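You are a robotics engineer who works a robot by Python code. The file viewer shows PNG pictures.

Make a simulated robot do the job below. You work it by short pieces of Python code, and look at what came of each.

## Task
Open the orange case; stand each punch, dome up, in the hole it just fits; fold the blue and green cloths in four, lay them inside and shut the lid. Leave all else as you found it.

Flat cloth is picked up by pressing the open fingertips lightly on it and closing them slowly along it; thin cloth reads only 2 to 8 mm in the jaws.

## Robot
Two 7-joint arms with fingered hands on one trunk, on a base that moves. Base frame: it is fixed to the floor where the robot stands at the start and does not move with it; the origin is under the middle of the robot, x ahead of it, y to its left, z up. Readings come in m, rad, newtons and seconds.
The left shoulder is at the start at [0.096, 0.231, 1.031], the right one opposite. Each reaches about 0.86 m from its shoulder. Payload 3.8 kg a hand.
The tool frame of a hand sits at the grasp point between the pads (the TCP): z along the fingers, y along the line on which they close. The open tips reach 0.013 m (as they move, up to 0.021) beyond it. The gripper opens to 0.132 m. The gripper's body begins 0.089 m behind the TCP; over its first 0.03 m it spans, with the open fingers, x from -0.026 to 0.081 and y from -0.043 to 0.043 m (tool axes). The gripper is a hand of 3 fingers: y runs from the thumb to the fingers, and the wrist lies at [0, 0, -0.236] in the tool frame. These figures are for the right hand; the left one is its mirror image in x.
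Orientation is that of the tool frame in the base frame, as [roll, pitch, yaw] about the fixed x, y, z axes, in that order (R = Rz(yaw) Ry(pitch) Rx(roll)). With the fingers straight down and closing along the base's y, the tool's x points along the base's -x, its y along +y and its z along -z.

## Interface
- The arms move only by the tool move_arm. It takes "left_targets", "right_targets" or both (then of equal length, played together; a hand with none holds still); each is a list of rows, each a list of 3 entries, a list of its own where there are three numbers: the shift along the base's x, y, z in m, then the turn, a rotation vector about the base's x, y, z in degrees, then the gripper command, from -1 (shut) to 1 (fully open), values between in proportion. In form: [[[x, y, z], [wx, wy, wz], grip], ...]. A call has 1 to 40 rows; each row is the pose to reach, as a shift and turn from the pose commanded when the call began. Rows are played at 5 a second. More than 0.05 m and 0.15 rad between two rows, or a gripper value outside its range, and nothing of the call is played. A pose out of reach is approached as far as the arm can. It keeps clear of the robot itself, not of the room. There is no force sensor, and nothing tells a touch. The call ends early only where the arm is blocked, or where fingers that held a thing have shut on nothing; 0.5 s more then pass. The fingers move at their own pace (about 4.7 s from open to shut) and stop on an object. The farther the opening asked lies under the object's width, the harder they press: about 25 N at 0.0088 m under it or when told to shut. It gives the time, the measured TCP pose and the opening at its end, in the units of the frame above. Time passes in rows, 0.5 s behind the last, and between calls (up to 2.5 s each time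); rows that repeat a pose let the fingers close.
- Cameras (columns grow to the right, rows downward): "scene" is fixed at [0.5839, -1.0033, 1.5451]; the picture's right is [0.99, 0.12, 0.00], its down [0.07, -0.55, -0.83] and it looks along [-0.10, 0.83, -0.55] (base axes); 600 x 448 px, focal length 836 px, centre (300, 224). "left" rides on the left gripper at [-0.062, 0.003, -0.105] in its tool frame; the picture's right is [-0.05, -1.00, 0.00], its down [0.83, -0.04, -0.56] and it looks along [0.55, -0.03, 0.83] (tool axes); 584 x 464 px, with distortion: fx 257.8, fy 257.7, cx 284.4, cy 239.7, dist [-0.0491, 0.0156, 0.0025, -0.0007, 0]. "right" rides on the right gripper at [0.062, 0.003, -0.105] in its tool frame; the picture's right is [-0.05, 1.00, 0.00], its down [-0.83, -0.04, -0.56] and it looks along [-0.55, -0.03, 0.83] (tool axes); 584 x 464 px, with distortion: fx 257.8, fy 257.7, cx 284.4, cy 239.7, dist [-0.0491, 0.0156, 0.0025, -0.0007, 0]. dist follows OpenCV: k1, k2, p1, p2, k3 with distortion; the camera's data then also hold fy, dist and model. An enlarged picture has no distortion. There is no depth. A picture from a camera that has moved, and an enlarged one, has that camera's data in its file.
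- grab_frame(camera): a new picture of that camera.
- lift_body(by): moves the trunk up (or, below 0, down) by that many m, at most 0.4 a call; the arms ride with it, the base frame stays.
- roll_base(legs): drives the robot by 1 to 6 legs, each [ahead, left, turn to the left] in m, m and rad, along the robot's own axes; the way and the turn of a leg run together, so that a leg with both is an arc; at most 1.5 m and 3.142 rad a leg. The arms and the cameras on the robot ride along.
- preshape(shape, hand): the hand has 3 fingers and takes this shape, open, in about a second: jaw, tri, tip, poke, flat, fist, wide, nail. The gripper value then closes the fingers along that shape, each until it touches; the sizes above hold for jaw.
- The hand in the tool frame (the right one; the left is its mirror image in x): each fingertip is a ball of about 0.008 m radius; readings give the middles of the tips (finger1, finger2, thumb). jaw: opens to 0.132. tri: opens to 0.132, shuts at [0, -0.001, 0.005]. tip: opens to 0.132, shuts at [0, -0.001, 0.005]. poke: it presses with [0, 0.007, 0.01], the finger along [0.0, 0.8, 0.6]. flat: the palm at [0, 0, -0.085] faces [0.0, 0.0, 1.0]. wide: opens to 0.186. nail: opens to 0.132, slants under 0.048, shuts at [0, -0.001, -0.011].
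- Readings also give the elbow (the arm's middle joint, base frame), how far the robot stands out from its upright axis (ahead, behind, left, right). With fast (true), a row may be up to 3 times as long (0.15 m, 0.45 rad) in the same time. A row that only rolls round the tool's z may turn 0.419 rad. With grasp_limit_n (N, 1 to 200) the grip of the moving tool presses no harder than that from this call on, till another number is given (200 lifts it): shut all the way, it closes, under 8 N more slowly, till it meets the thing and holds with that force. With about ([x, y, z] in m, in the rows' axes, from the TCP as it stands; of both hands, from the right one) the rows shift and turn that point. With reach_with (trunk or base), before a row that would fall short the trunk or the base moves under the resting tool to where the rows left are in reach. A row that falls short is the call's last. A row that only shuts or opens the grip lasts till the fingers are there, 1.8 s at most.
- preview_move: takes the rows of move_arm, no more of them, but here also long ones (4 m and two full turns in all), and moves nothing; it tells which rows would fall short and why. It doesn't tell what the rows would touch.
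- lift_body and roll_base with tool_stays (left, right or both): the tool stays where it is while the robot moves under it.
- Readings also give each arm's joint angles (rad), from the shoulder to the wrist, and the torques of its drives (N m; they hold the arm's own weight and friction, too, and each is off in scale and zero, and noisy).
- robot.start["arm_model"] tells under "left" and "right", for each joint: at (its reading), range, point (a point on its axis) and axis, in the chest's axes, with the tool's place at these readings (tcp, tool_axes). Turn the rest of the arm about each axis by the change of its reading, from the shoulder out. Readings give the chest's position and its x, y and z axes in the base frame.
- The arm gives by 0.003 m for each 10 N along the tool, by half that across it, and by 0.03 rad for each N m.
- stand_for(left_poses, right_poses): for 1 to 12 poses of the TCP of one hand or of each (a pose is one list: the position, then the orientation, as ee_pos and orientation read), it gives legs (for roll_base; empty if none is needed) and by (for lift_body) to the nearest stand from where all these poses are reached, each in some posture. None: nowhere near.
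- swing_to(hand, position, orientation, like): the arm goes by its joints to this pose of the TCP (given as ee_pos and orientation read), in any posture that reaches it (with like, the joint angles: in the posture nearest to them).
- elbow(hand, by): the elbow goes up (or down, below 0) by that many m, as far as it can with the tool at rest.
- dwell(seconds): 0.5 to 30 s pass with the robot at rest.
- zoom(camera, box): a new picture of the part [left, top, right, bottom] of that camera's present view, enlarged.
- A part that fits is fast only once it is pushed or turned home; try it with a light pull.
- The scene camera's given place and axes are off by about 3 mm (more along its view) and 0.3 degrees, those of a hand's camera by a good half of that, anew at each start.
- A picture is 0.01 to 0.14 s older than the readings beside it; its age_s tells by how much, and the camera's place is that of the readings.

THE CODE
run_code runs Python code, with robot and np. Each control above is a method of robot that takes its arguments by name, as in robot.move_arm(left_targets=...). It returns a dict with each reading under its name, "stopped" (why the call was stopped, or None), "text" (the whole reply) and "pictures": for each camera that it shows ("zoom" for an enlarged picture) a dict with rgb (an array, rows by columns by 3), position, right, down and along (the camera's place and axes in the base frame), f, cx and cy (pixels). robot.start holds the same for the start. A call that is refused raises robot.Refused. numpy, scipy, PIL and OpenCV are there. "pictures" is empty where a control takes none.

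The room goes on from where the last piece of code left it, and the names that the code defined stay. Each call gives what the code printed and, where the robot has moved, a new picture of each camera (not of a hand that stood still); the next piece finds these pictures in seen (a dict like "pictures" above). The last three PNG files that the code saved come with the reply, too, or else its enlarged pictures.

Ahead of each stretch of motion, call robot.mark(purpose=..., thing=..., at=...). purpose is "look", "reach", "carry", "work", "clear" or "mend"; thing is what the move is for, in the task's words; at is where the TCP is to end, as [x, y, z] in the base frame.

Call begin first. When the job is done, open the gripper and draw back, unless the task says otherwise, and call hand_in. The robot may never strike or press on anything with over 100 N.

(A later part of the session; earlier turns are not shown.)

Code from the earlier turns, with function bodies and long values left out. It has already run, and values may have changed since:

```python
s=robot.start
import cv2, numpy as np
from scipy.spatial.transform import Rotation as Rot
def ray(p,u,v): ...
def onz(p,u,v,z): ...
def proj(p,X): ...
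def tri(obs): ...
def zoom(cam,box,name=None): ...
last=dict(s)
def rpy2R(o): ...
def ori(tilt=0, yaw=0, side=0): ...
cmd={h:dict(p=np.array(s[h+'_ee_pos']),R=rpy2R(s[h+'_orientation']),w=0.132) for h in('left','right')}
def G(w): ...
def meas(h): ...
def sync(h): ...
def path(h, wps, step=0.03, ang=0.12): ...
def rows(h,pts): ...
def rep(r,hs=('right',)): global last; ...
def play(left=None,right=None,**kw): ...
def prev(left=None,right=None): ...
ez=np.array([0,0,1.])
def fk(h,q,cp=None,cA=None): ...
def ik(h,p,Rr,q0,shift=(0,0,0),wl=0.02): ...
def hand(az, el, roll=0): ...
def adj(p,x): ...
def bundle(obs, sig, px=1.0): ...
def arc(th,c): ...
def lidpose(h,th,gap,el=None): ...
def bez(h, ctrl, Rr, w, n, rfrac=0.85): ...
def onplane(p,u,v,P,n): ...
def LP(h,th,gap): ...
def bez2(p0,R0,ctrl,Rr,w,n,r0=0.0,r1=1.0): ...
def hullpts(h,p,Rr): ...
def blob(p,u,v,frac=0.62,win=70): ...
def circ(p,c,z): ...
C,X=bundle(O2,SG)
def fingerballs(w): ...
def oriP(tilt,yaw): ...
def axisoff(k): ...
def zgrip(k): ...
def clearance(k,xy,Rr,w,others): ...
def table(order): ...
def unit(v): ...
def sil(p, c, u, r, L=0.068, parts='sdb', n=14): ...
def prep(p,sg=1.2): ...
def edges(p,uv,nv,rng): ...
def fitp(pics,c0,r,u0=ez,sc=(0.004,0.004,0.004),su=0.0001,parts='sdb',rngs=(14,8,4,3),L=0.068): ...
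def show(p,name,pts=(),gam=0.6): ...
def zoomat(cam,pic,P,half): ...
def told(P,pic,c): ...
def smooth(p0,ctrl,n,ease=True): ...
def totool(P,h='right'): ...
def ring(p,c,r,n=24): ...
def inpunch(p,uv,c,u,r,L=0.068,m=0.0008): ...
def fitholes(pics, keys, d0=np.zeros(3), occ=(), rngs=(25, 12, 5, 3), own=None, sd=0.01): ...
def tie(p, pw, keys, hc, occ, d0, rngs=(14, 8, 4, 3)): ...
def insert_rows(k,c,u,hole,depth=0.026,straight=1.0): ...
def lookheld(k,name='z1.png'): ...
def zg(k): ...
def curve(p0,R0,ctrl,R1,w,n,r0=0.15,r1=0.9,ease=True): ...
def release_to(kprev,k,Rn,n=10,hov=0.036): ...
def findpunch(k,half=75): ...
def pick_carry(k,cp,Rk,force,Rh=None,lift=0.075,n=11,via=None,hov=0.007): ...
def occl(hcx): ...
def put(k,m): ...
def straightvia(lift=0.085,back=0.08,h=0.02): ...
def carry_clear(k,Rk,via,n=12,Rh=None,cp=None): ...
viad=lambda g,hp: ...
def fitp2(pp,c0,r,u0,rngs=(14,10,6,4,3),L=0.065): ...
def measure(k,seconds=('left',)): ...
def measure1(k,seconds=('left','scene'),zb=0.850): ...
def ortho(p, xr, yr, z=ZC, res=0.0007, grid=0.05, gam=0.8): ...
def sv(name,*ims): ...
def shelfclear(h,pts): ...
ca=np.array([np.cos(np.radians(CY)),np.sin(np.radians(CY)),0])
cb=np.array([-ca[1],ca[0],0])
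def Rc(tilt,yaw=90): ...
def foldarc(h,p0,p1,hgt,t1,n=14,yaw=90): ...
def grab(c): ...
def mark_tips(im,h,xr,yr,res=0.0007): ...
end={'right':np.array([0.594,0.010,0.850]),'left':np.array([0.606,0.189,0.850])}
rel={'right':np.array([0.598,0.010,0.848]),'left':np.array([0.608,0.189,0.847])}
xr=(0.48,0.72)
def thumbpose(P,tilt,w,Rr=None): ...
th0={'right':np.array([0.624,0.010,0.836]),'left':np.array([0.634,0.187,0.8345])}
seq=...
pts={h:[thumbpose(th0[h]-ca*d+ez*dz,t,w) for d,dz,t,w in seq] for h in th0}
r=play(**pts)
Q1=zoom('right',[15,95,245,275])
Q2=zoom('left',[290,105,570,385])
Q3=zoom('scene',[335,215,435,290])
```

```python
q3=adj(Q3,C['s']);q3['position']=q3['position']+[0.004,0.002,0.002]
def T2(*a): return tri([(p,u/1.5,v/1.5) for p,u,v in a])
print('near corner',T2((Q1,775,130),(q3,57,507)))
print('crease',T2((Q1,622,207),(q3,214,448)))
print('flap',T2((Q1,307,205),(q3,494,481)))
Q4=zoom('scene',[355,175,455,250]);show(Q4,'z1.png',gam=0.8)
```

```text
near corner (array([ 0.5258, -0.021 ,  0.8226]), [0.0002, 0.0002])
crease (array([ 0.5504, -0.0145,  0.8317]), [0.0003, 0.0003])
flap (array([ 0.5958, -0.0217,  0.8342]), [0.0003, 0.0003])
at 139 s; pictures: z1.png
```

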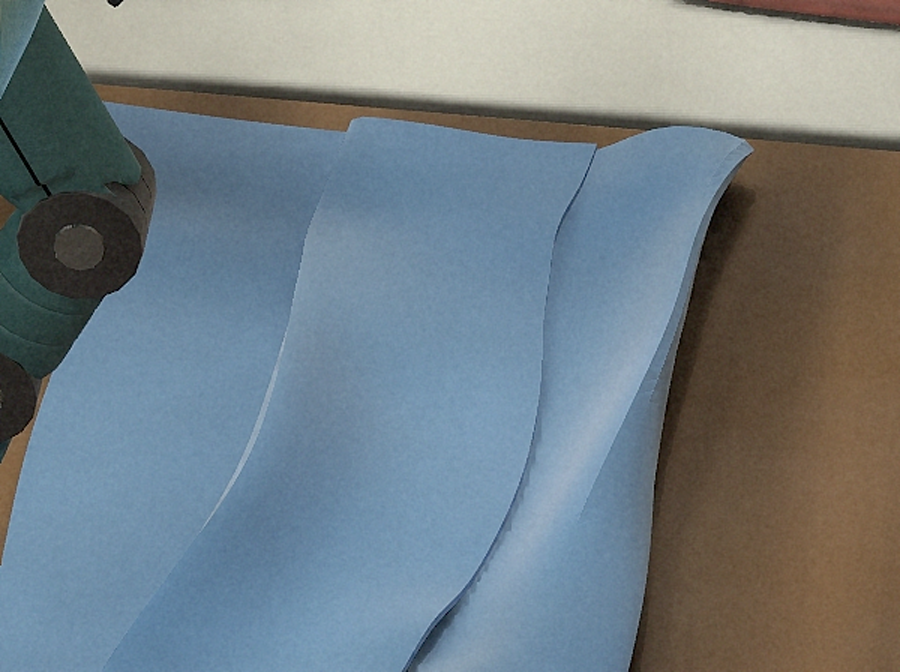

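```python
for uv in((775,130),(780,300),(790,430),(812,560),(836,690)): print('R edge',onz(Q1,uv[0]/1.5,uv[1]/1.5,0.8222))
for uv in((622,207),(645,310),(660,400),(660,470)): print('R crease',onz(Q1,uv[0]/1.5,uv[1]/1.5,0.830))
for uv in((270,62),(267,170),(262,245),(238,375),(215,470)): print('L edge',onz(Q2,uv[0]/1.5,uv[1]/1.5,0.821))
for uv in((472,100),(440,165),(410,225),(400,280)): print('L crease',onz(Q2,uv[0]/1.5,uv[1]/1.5,0.826))
print(s['left_fingertips'],last['left_fingertips'],last['right_fingertips'])
```

```text
R edge [ 0.5257 -0.021   0.8222]
R edge [0.5322 0.006  0.8222]
R edge [0.537  0.0308 0.8222]
R edge [0.5403 0.0604 0.8222]
R edge [0.5438 0.0961 0.8222]
R crease [ 0.5508 -0.0143  0.83  ]
R crease [0.5529 0.0022 0.83  ]
R crease [0.5559 0.0182 0.83  ]
R crease [0.5606 0.0316 0.83  ]
L edge [0.5389 0.2308 0.821 ]
L edge [0.5411 0.2037 0.821 ]
L edge [0.5421 0.1816 0.821 ]
L edge [0.5391 0.1342 0.821 ]
L edge [0.5342 0.0895 0.821 ]
L crease [0.5875 0.2222 0.826 ]
L crease [0.584  0.2063 0.826 ]
L crease [0.5804 0.1897 0.826 ]
L crease [0.5815 0.1728 0.826 ]
[[-0.0124, 0.0743, 0.0051], [0.0123, 0.0737, 0.005], [0.0, -0.0748, 0.0042]] [[-0.0113, 0.0379, 0.005], [0.0114, 0.0375, 0.0047], [-0.0003, -0.0393, 0.0042]] [[0.0123, 0.0382, 0.0048], [-0.0114, 0.0365, 0.0048], [-0.0003, -0.0391, 0.0044]]
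at 139 s; pictures: none, as the robot has not moved
```

```python
YH={'right':-9.0,'left':-1.5}
def Rh_(h,tilt,yaw=90): return Rot.from_rotvec(-cb*np.radians(tilt))*ori(0,yaw+YH[h])
def fpose(h,P,tilt,w):
    Rr=Rh_(h,tilt);return (np.array(P)-Rr.apply([0,w/2+0.008,0.0053]),Rr,w)
F0={'right':np.array([0.5375,0.012,0.8293]),'left':np.array([0.546,0.19,0.8278])}
robot.mark(purpose='mend',thing='blue cloth',at=list(fpose('right',F0['right'],0,0.028)[0]))
pts={}
for h in F0:
    a=fpose(h,F0[h]+[-0.008,0,0.005],0,0.002);p0=cmd[h]['p']
    pts[h]=curve(p0,cmd[h]['R'],[a[0]+[-0.015,0,0.015],a[0]],a[1],0.002,9,0,0.6)+[a,fpose(h,F0[h]+[-0.002,0,0.0035],0,0.002),fpose(h,F0[h],0,0.002)]
r=play(**pts);print(r['left_fingertips'],r['right_fingertips'])
def both(name='z2.png',xr=(0.48,0.72),z=0.823):
    sv(name,mark_tips(ortho(grab('left'),xr,(0.0,0.28),z=z,res=0.0005,grid=0.02),'left',xr,(0.0,0.28),0.0005),mark_tips(ortho(grab('right'),xr,(-0.08,0.2),z=z,res=0.0005,grid=0.02),'right',xr,(-0.08,0.2),0.0005))
if max(r['left_grip_width'],r['right_grip_width'])<0.008:
    r=play(**{h:[fpose(h,F0[h],0,w) for w in(0.007,0.012,0.017,0.022,0.026,0.029)] for h in F0});print(r['left_fingertips'],r['right_fingertips'])
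both();show(zoom('right',[170,100,430,310]),'z1.png',gam=0.7);show(zoom('left',[160,100,420,310]),'z3.png',gam=0.7)
```

```text
left [0.5544, 0.1892, 0.8342] [-3.14, 0.002, -1.597] w 0.0 elbow [0.4471, 0.4568, 1.1481] q [2.459, 1.122, -1.778, 1.997, -1.258, 1.278, 1.26] tq [9.13, 2.58, 4.32, -0.09, -0.13, 0.26, 0.0]
right [0.5463, 0.0109, 0.8374] [-3.142, 0.004, -1.731] w 0.0 elbow [0.49, -0.283, 1.0499] q [2.063, 0.937, -1.213, 1.943, -1.45, 1.635, 1.639] tq [12.12, 2.89, 4.46, -0.72, 0.04, 0.03, -0.03]
stopped None clock 142.1
 err left [-0.0006 -0.0006  0.0011] [ 0.11 -0.09 -0.  ]
 err right [-0.0001  0.0003  0.0028] [ 0.23 -0.01 -0.18]
[[-0.0118, 0.0054, 0.0035], [0.0124, 0.0033, 0.0038], [-0.0002, -0.0004, 0.0023]] [[0.0115, 0.0018, 0.0067], [-0.0122, 0.0014, 0.0053], [-0.0002, -0.0081, 0.0049]]
left [0.5685, 0.1893, 0.8344] [-3.138, 0.0, -1.599] w 0.0421 elbow [0.4501, 0.4539, 1.145] q [2.447, 1.108, -1.773, 1.944, -1.257, 1.286, 1.222] tq [8.21, 2.02, 3.97, 0.28, 0.27, 0.39, -0.02]
right [0.5584, 0.0092, 0.8361] [3.14, 0.003, -1.73] w 0.0392 elbow [0.4901, -0.282, 1.0481] q [2.059, 0.934, -1.215, 1.899, -1.459, 1.635, 1.593] tq [13.07, 3.74, 5.16, -1.02, -0.03, 0.21, -0.02]
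stopped None clock 143.9
 err left [ 0.     -0.0001  0.0013] [-0.01 -0.21 -0.12]
 err right [-0.0013  0.0007  0.0015] [ 0.18  0.06 -0.12]
[[-0.0125, 0.026, 0.0046], [0.0124, 0.0236, 0.0046], [0.0, -0.0314, 0.0025]] [[0.0121, 0.0233, 0.0054], [-0.0122, 0.0229, 0.0049], [0.0, -0.0315, 0.004]]
at 145 s; pictures: scene, right, left, z2.png, z1.png, z3.png
```

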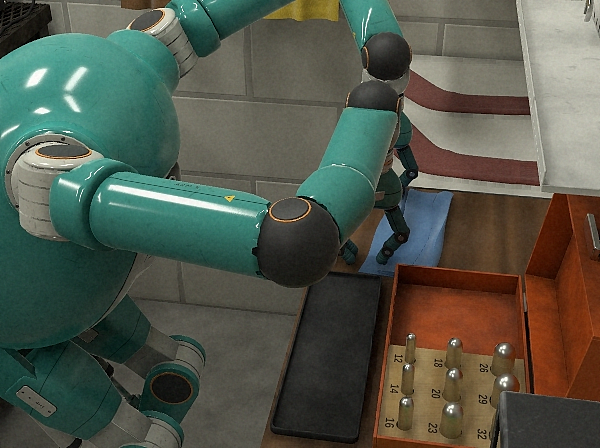

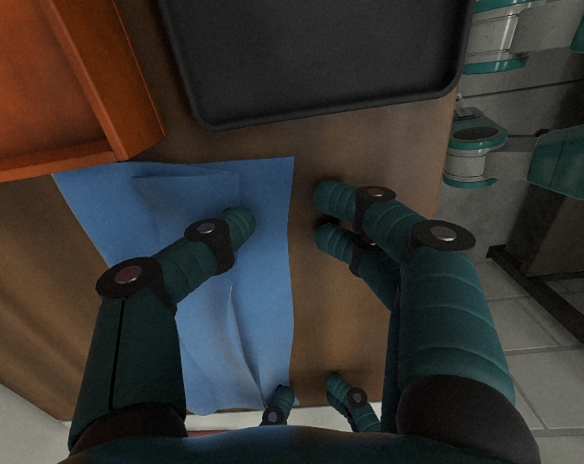

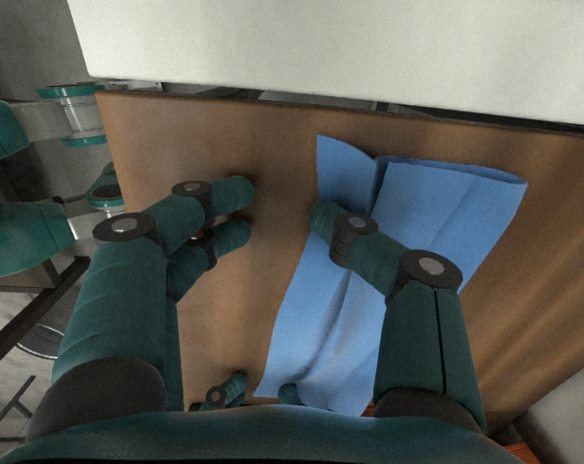

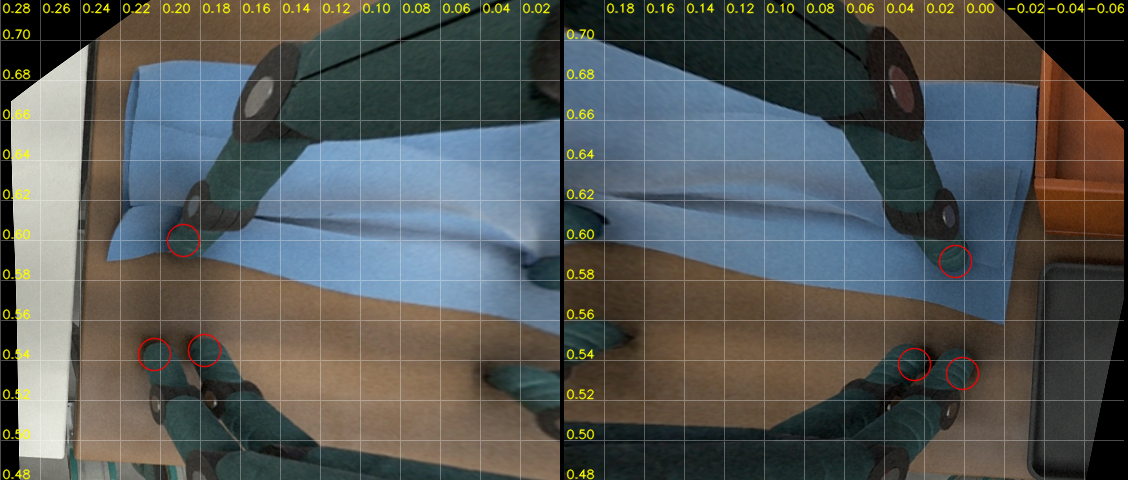

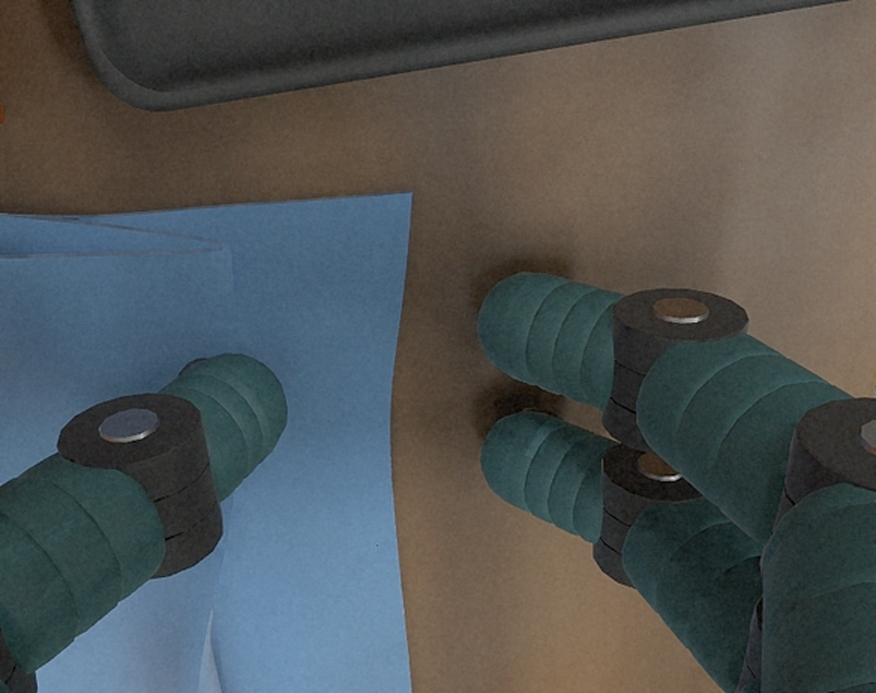

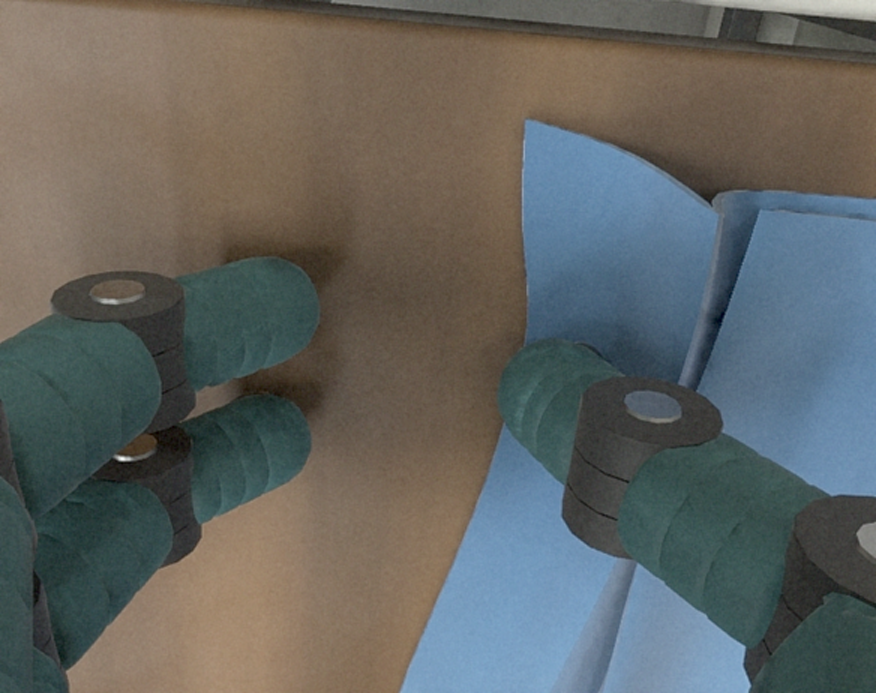

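```python
def Rs(h,tilt,lean): return Rot.from_rotvec(ca*np.radians(lean))*Rh_(h,tilt)
def tpose(P,Rr,w): return (np.array(P)-Rr.apply([0,-(w/2+0.009),0.0043]),Rr,w)
def thumb(h):
    p,Rr=meas(h);return p+Rr.apply(last[h+'_fingertips'][2])
print(thumb('left'),thumb('right'))
RLp=Rs('left',-7,-20);RRp=Rs('right',-5,6)
print(RLp.apply([0,0,-0.236]),RRp.apply([0,0,-0.236]))
robot.mark(purpose='mend',thing='blue cloth',at=[0.56,0.095,0.835])
W=0.04
pl=path('left',[(cmd['left']['p']+[0,0,0.015],None,W),tpose([0.59,0.10,0.848],RLp,W)],step=0.02)
pr=path('right',[(cmd['right']['p']+[0,0,0.012],None,W),tpose([0.574,0.006,0.842],RRp,W)],step=0.02)
r=play(left=pl,right=pr)
both(xr=(0.5,0.72));show(zoom('right',[120,100,380,310]),'z1.png',gam=0.7);show(zoom('left',[230,60,540,310]),'z3.png',gam=0.7)
```

```text
[0.5999 0.1884 0.832 ] [0.5895 0.0042 0.832 ]
[0.0347 0.0777 0.2201] [ 0.0187 -0.026   0.2338]
left [0.5616, 0.1032, 0.856] [3.002, -0.346, -1.595] w 0.0405 elbow [0.4641, 0.4461, 1.121] q [2.347, 1.066, -1.63, 1.817, -0.998, 1.141, 1.065] tq [10.03, 3.34, 5.01, -0.4, 0.23, -0.17, 0.04]
right [0.5457, 0.0094, 0.8489] [3.044, 0.098, -1.728] w 0.0405 elbow [0.482, -0.3009, 1.043] q [2.023, 0.993, -1.141, 1.909, -1.353, 1.599, 1.546] tq [13.86, 3.77, 6.53, -1.02, 0.1, -0.01, -0.06]
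stopped None clock 146.6
 err left [-0.0004 -0.0002  0.0002] [-0.19  0.   -0.04]
 err right [-0.0001 -0.0004 -0.0001] [0.06 0.11 0.01]
at 147 s; pictures: scene, right, left, z2.png, z1.png, z3.png
```

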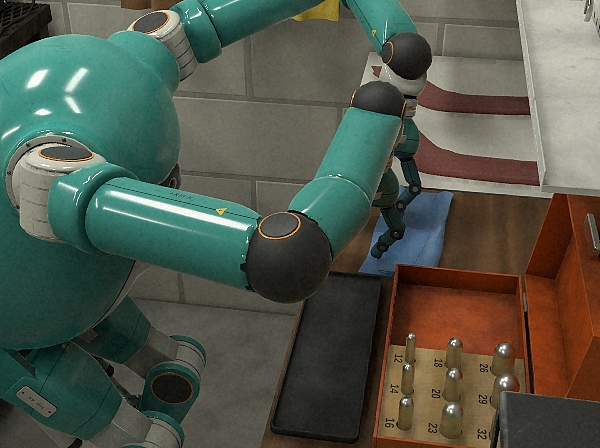

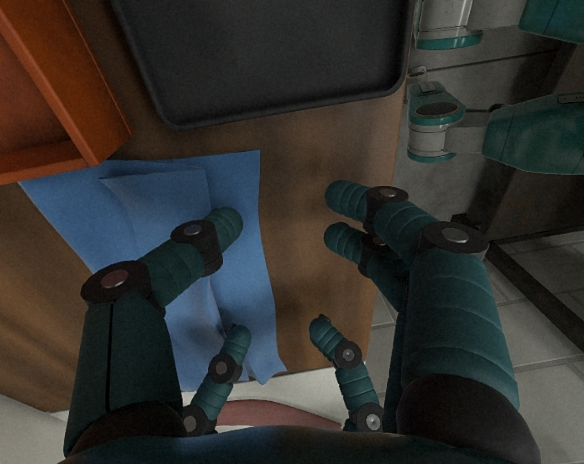

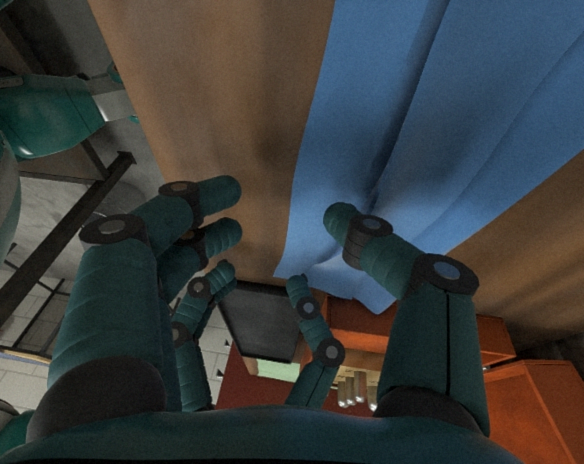

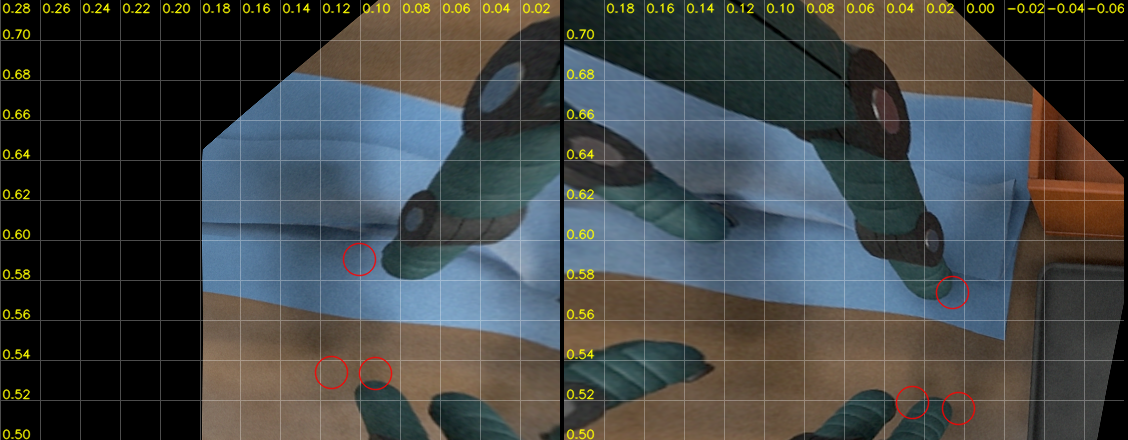

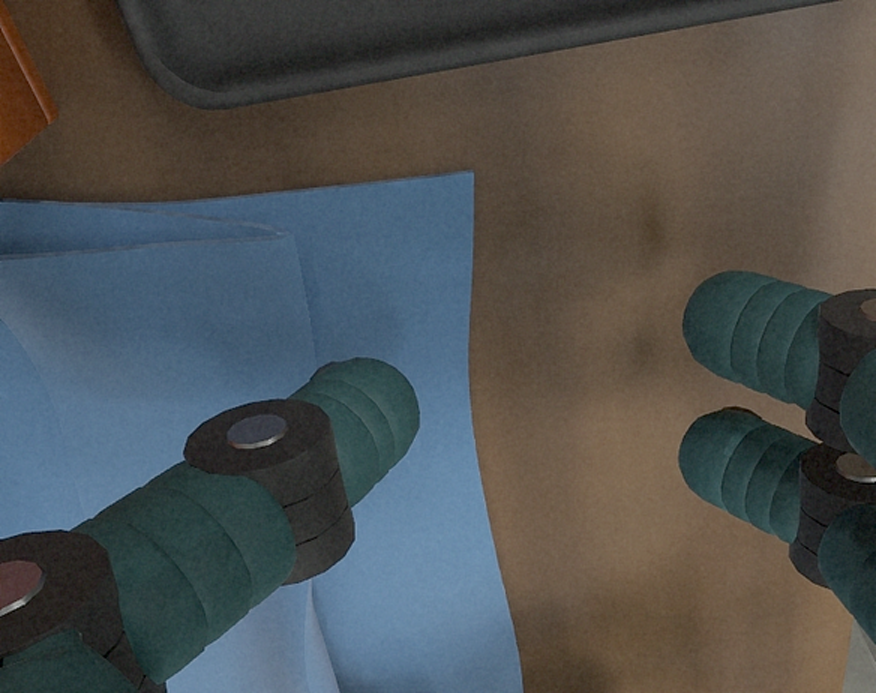

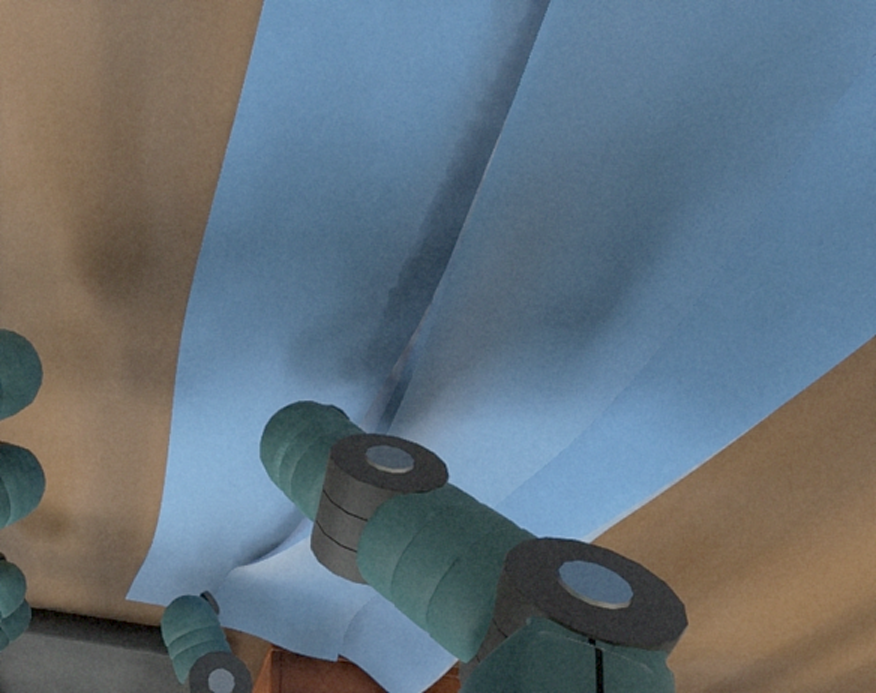

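```python
pinP=np.array([0.579,0.095,0.8285])
pl=[tpose(pinP+[0,0,dz],RLp,W) for dz in(0.01,0.004,0)]
pr=[tpose(P,RRp,W) for P in([0.563,0.006,0.838],[0.562,0.006,0.8338],[0.563,0.006,0.8335],[0.572,0.005,0.8335],[0.583,0.004,0.8335],[0.594,0.003,0.8335],[0.604,0.002,0.8335],[0.609,0.002,0.8335])]
r=play(left=pl,right=pr)
both(xr=(0.5,0.72));show(zoom('right',[120,100,380,310]),'z1.png',gam=0.7);show(zoom('scene',[330,180,480,290]),'z3.png',gam=0.7)
```

```text
left [0.5516, 0.0983, 0.8395] [3.012, -0.346, -1.597] w 0.0392 elbow [0.4661, 0.445, 1.116] q [2.33, 1.059, -1.646, 1.868, -1.042, 1.087, 1.11] tq [8.46, 2.71, 3.95, 0.77, 0.55, 0.27, 0.04]
right [0.5805, 0.0054, 0.8405] [3.042, 0.097, -1.728] w 0.0405 elbow [0.4859, -0.2949, 1.036] q [2.009, 0.965, -1.152, 1.777, -1.382, 1.609, 1.435] tq [14.77, 4.6, 6.7, -0.51, 0.04, -0.03, 0.01]
stopped None clock 148.7
 err left [ 0.0006 -0.0001  0.0032] [-0.2  -0.54  0.04]
 err right [-0.0003 -0.0004 -0.    ] [0.02 0.23 0.02]
at 149 s; pictures: scene, right, left, z2.png, z1.png, z3.png
```

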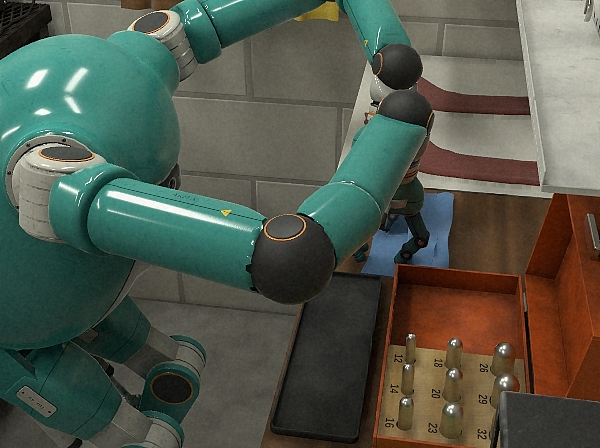

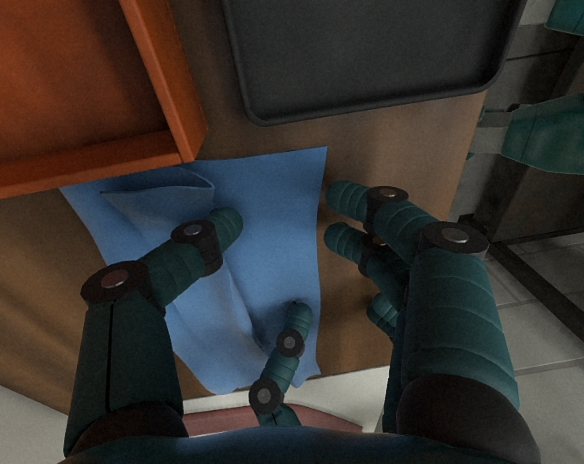

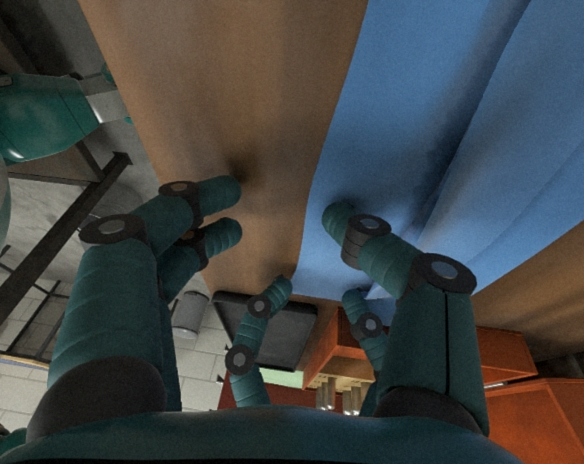

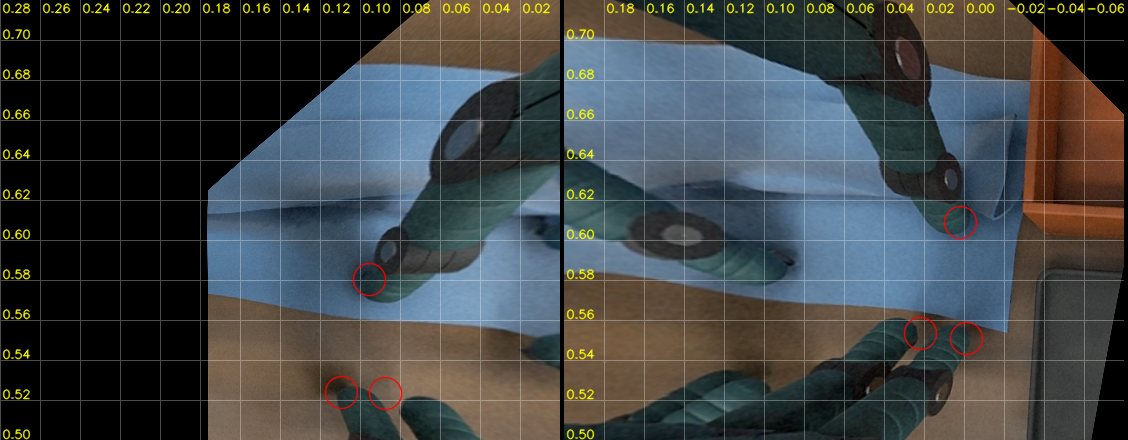

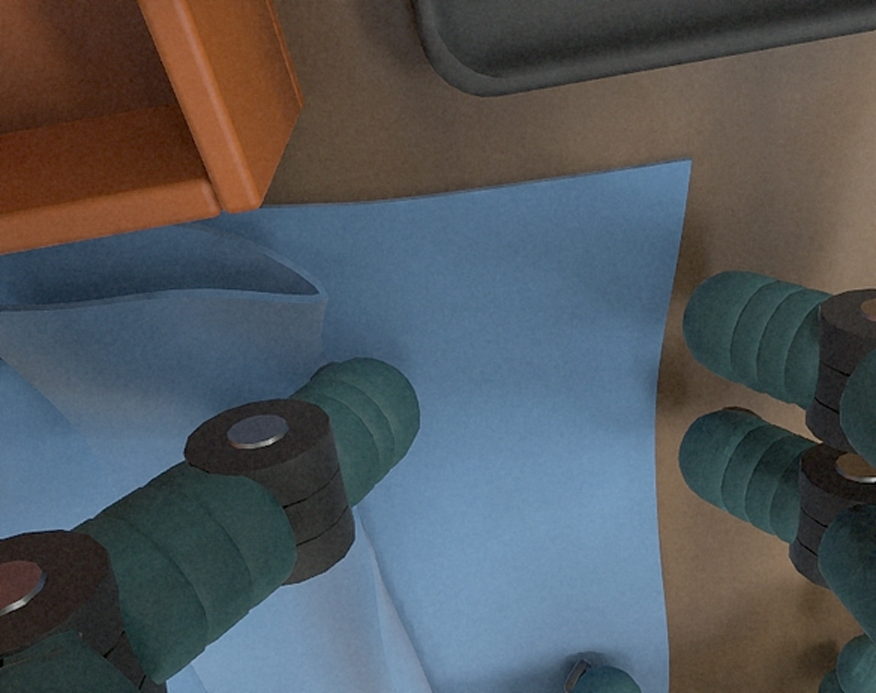

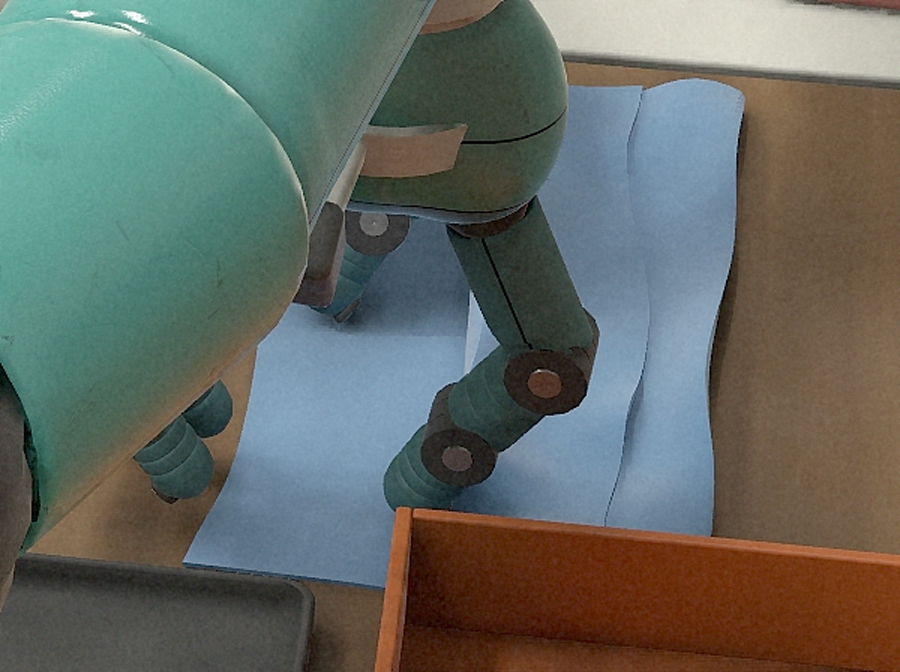

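```python
T0=np.array([0.609,0.002,0.8335]);Rp=Rh_('right',-2)
a=tpose(T0+[0,0,-0.0045],Rp,0.025)
pr=[tpose(T0,Rs('right',-5,3),0.032),tpose(T0,Rs('right',-5,0),0.025),tpose(T0,Rs('right',-5,0),0.025),tpose(T0+[0,0,-0.002],Rs('right',-3,0),0.025),a,a]
YH['left']=-4.0
pl=path('left',[(cmd['left']['p']+[0,0,0.015],None,W),tpose([0.607,0.195,0.858],Rh_('left',-2),0.025)],step=0.022)
r=play(left=pl,right=pr);print(r['right_fingertips'])
r=play(right=[(a[0],Rp,w) for w in(0.02,0.016,0.012,0.0,0.0)]);print(r['right_fingertips'])
both(xr=(0.5,0.72));show(zoom('right',[170,100,430,310]),'z1.png',gam=0.7);show(zoom('left',[170,80,450,300]),'z3.png',gam=0.7)
```

```text
left [0.5858, 0.197, 0.8622] [3.11, -0.002, -1.64] w 0.0235 elbow [0.4481, 0.452, 1.1508] q [2.48, 1.108, -1.758, 1.831, -1.166, 1.368, 1.068] tq [9.48, 2.44, 4.97, -0.67, 0.01, 0.14, -0.06]
right [0.5873, 0.0054, 0.8371] [3.114, -0.005, -1.728] w 0.0246 elbow [0.4931, -0.2742, 1.048] q [2.073, 0.913, -1.23, 1.759, -1.438, 1.651, 1.48] tq [13.07, 4.06, 4.76, -0.98, -0.27, 0.02, -0.01]
stopped None clock 151.1
 err left [ 0.0001  0.0005 -0.0008] [-0.14 -0.18  0.04]
 err right [-0.0006  0.      0.0031] [-0.19 -0.39 -0.01]
[[0.0123, 0.0207, 0.0047], [-0.0119, 0.0207, 0.0045], [0.0002, -0.0208, 0.0045]]
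right [0.5879, 0.0055, 0.8346] [3.107, -0.005, -1.728] w 0.0073 elbow [0.493, -0.2739, 1.0469] q [2.07, 0.911, -1.232, 1.756, -1.438, 1.649, 1.477] tq [14.73, 4.13, 6.01, -0.87, -0.06, 0.15, -0.04]
stopped None clock 152.8
 err right [-0.      0.0001  0.0006] [-0.12  0.01 -0.01]
[[0.0115, 0.0074, 0.0038], [-0.0125, 0.007, 0.0032], [-0.0002, -0.0054, 0.0014]]
at 153 s; pictures: scene, right, left, z2.png, z1.png, z3.png
```

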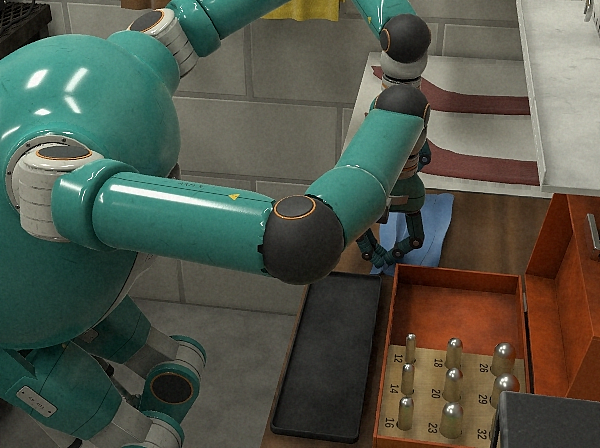

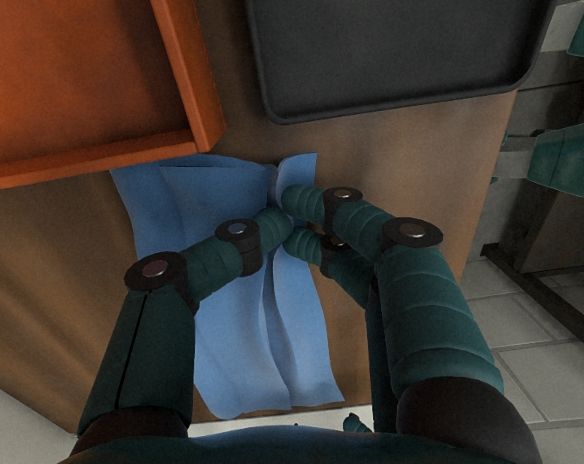

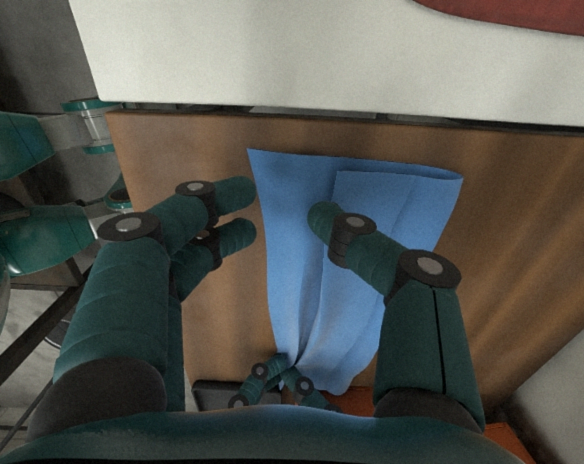

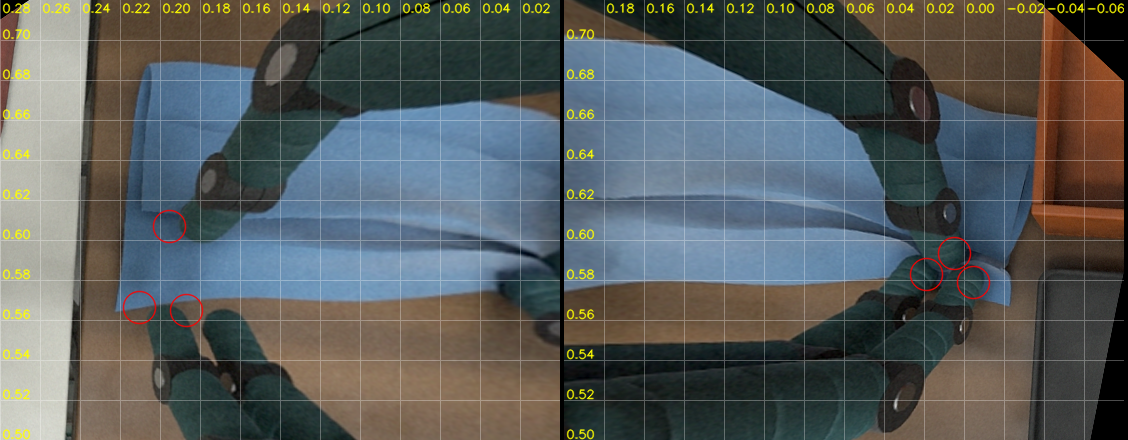

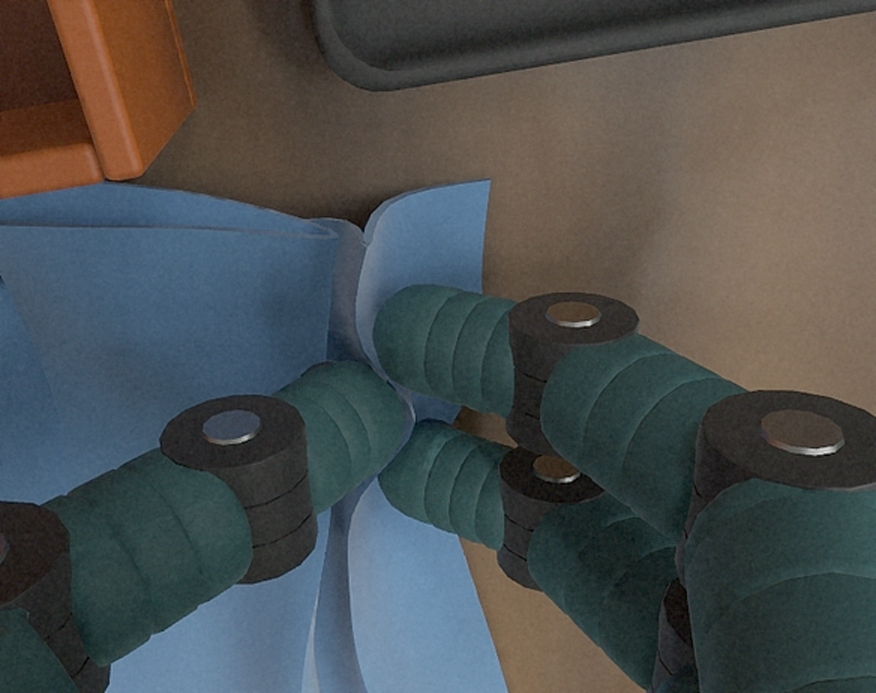

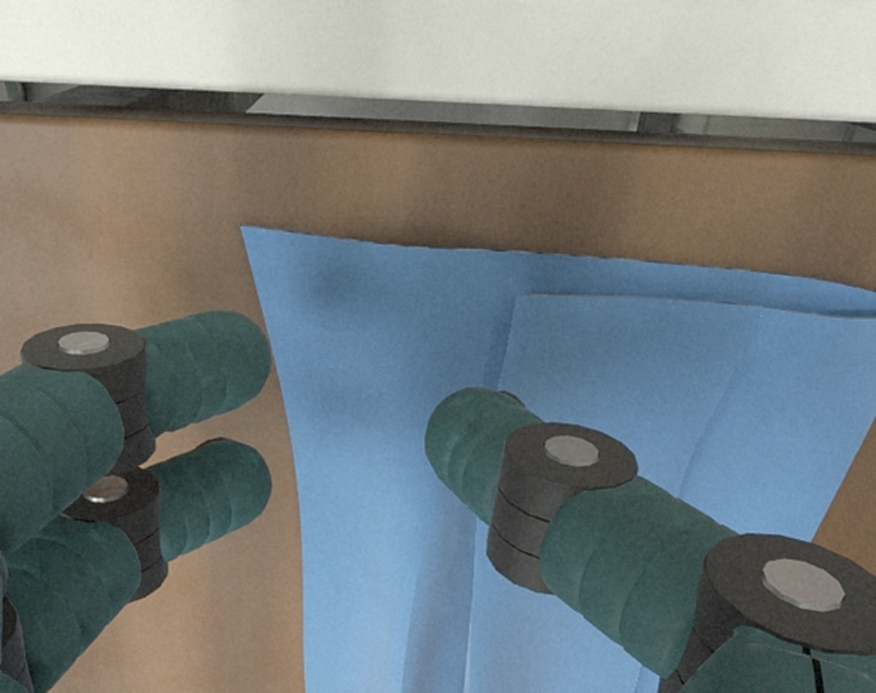

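```python
YH['left']=0.0;Rp=Rh_('left',-2)
pl=[tpose([0.603,0.189,0.845],Rp,0.02),tpose([0.602,0.189,0.835],Rp,0.02),tpose([0.603,0.189,0.8325],Rp,0.02),tpose([0.610,0.189,0.832],Rp,0.02),tpose([0.610,0.189,0.8275],Rp,0.02)]
a=pl[-1]
r=play(left=pl+[(a[0],Rp,w) for w in(0.02,0.016,0.012,0.0,0.0)]);print(r['left_fingertips'])
both(xr=(0.5,0.72));show(zoom('left',[170,100,410,290]),'z3.png',gam=0.7)
```

```text
left [0.5913, 0.1884, 0.8328] [3.11, 0.004, -1.573] w 0.0046 elbow [0.459, 0.442, 1.139] q [2.433, 1.065, -1.777, 1.817, -1.208, 1.318, 1.154] tq [9.27, 3.28, 3.93, -0.16, -0.13, 0.38, -0.05]
stopped None clock 155.6
 err left [ 0.0001 -0.0006  0.0003] [ 0.08 -0.18 -0.12]
[[-0.0114, 0.0043, 0.0017], [0.0114, 0.0052, 0.0028], [0.0002, -0.0025, 0.0003]]
at 156 s; pictures: scene, left, z2.png, z3.png
```

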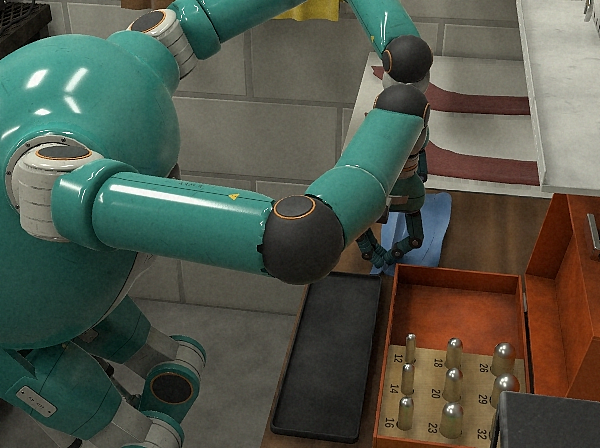

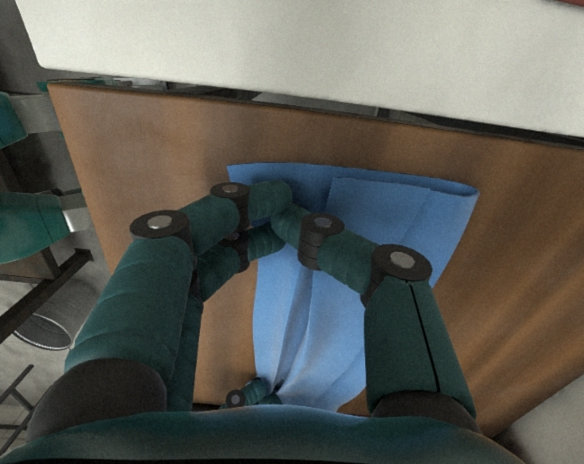

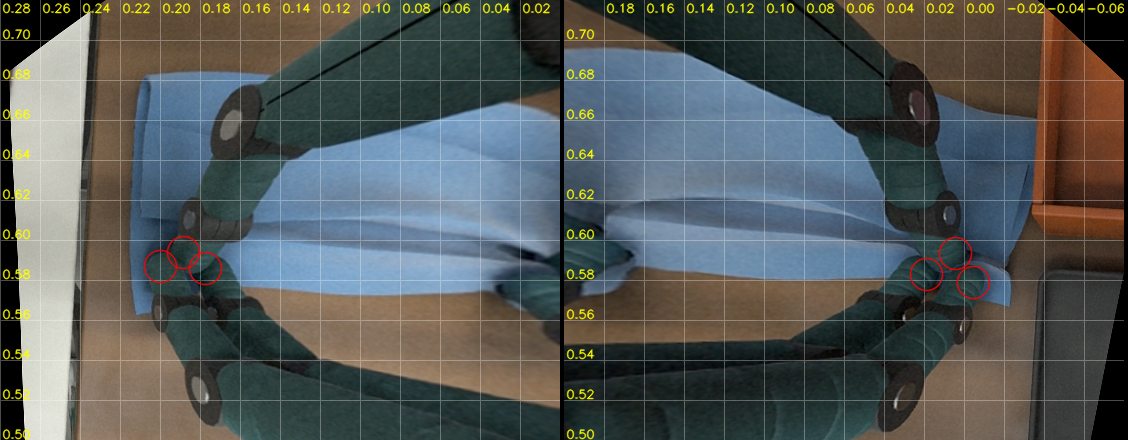

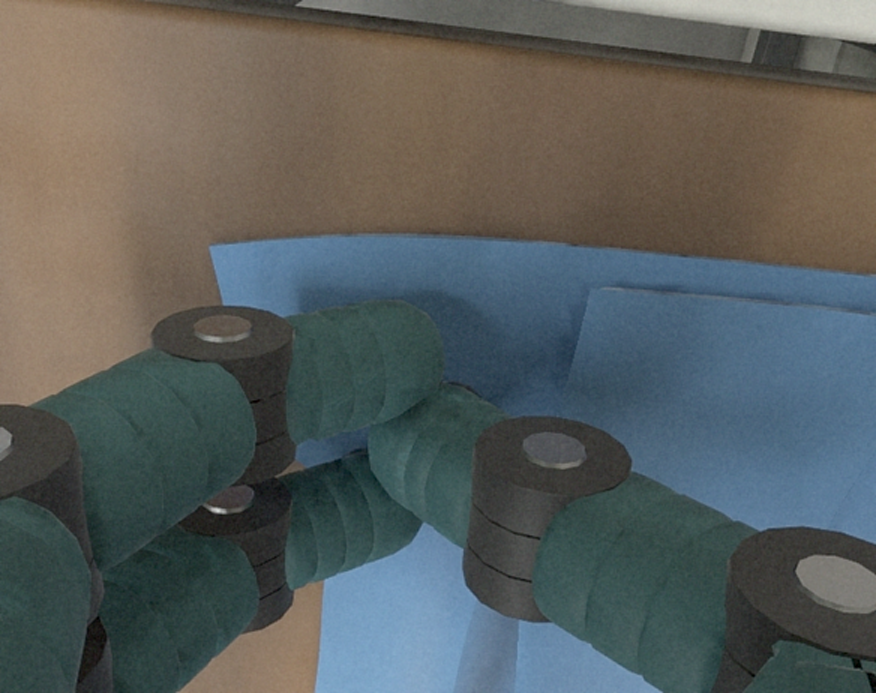

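```python
robot.mark(purpose='mend',thing='blue cloth',at=[0.597,0.189,0.832])
Fp_=np.array([0.586,0.188,0.8278]);Rq=Rh_('left',2.5)
def fp2(P,Rr,w,wcmd): return (np.array(P)-Rr.apply([0,w/2+0.008,0.0053]),Rr,wcmd)
pl=[fp2(Fp_+[0,0,0.0],Rq,w,0.024) for w in(-0.004,0.002,0.008,0.014,0.020,0.024)]
r=play(left=pl,grasp_limit_n=200);print(r['left_fingertips'])
both(xr=(0.5,0.72));show(zoom('left',[170,100,450,310]),'z3.png',gam=0.7)
```

```text
left [0.6061, 0.1879, 0.8335] [-3.1, -0.002, -1.571] w 0.02 elbow [0.457, 0.444, 1.14] q [2.436, 1.072, -1.778, 1.829, -1.276, 1.283, 1.18] tq [8.92, 2.55, 4.3, -0.17, -0.48, 0.04, 0.02]
stopped None clock 157.4
 err left [ 0.0003 -0.0001 -0.0005] [ 0.07  0.11 -0.01]
[[-0.012, 0.0144, 0.0027], [0.0122, 0.0142, 0.003], [-0.0004, -0.0109, 0.0006]]
at 157 s; pictures: scene, left, z2.png, z3.png
```

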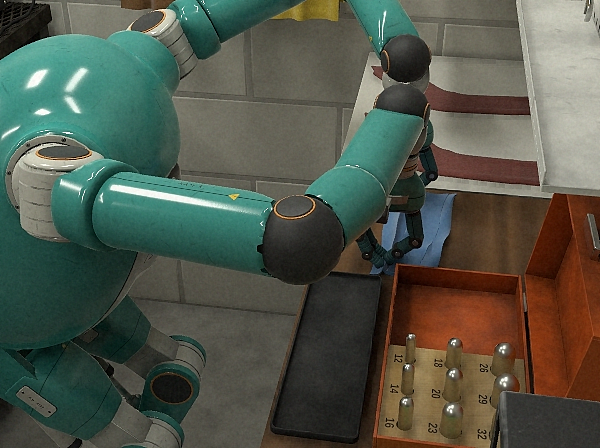

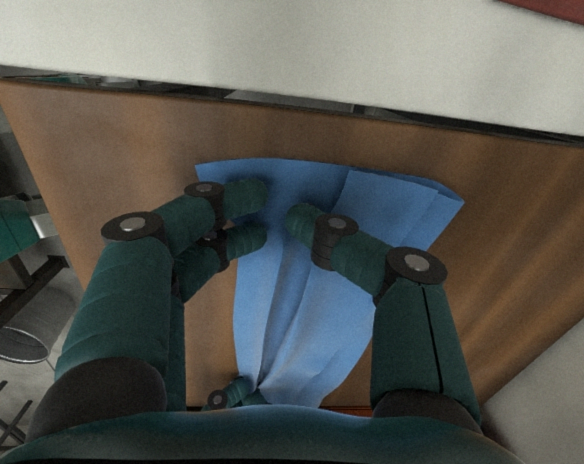

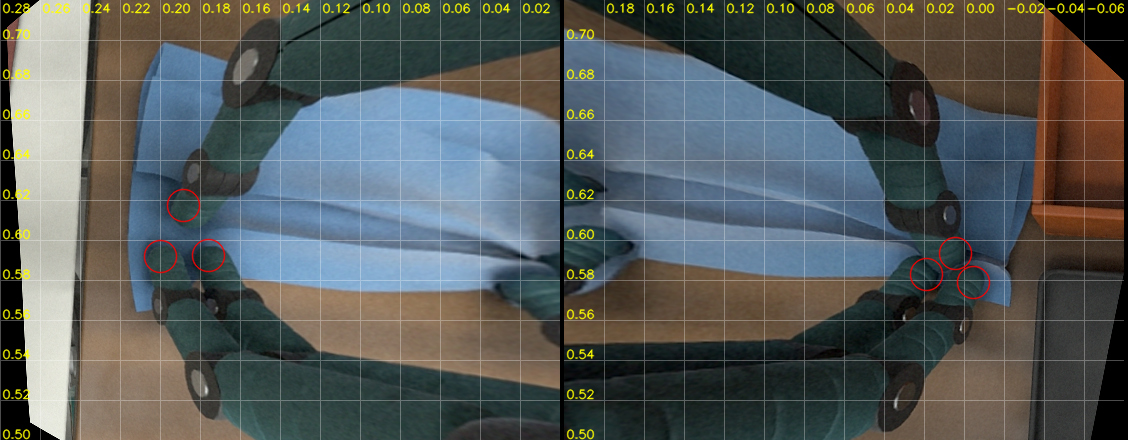

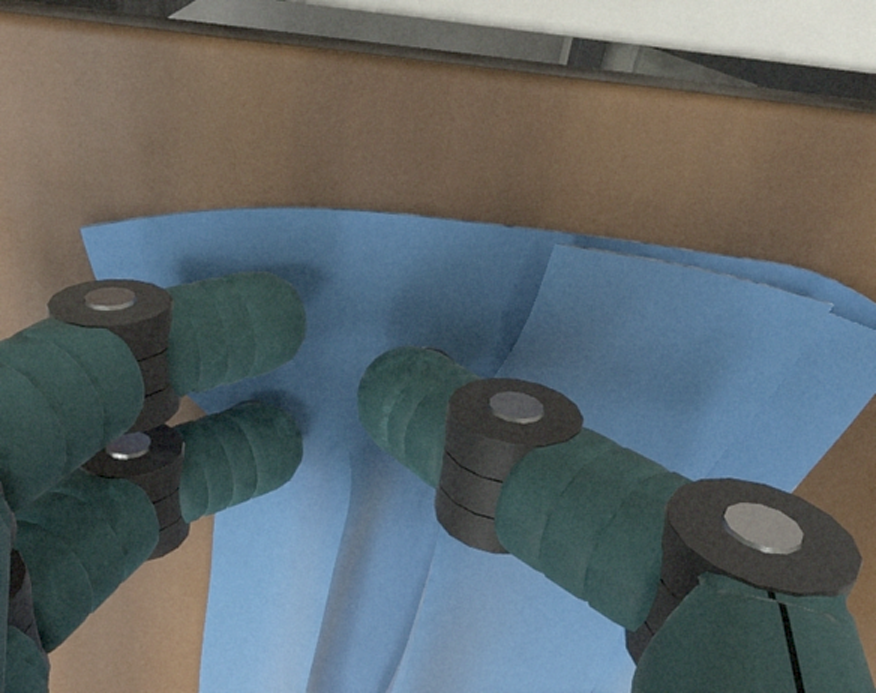

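```python
Rp=Rh_('left',-1.5)
a=tpose([0.621,0.187,0.8345],Rp,0.03)
r=play(left=[(cmd['left']['p']+[-0.002,0,0.004],Rq,0.03),a,a,a]);print(r['left_fingertips'])
both(xr=(0.5,0.72));show(zoom('left',[170,100,450,310]),'z3.png',gam=0.7)
```

```text
left [0.5969, 0.1869, 0.8393] [3.116, 0.003, -1.57] w 0.0286 elbow [0.459, 0.4401, 1.14] q [2.435, 1.058, -1.763, 1.792, -1.204, 1.335, 1.145] tq [10.44, 3.34, 4.97, -0.29, 0.09, 0.27, -0.02]
stopped None clock 159.1
 err left [-0.0002 -0.0001 -0.0001] [ 0.06 -0.03  0.05]
[[-0.0116, 0.0235, 0.0048], [0.0124, 0.0225, 0.0067], [0.0005, -0.0242, 0.0042]]
at 159 s; pictures: scene, left, z2.png, z3.png
```

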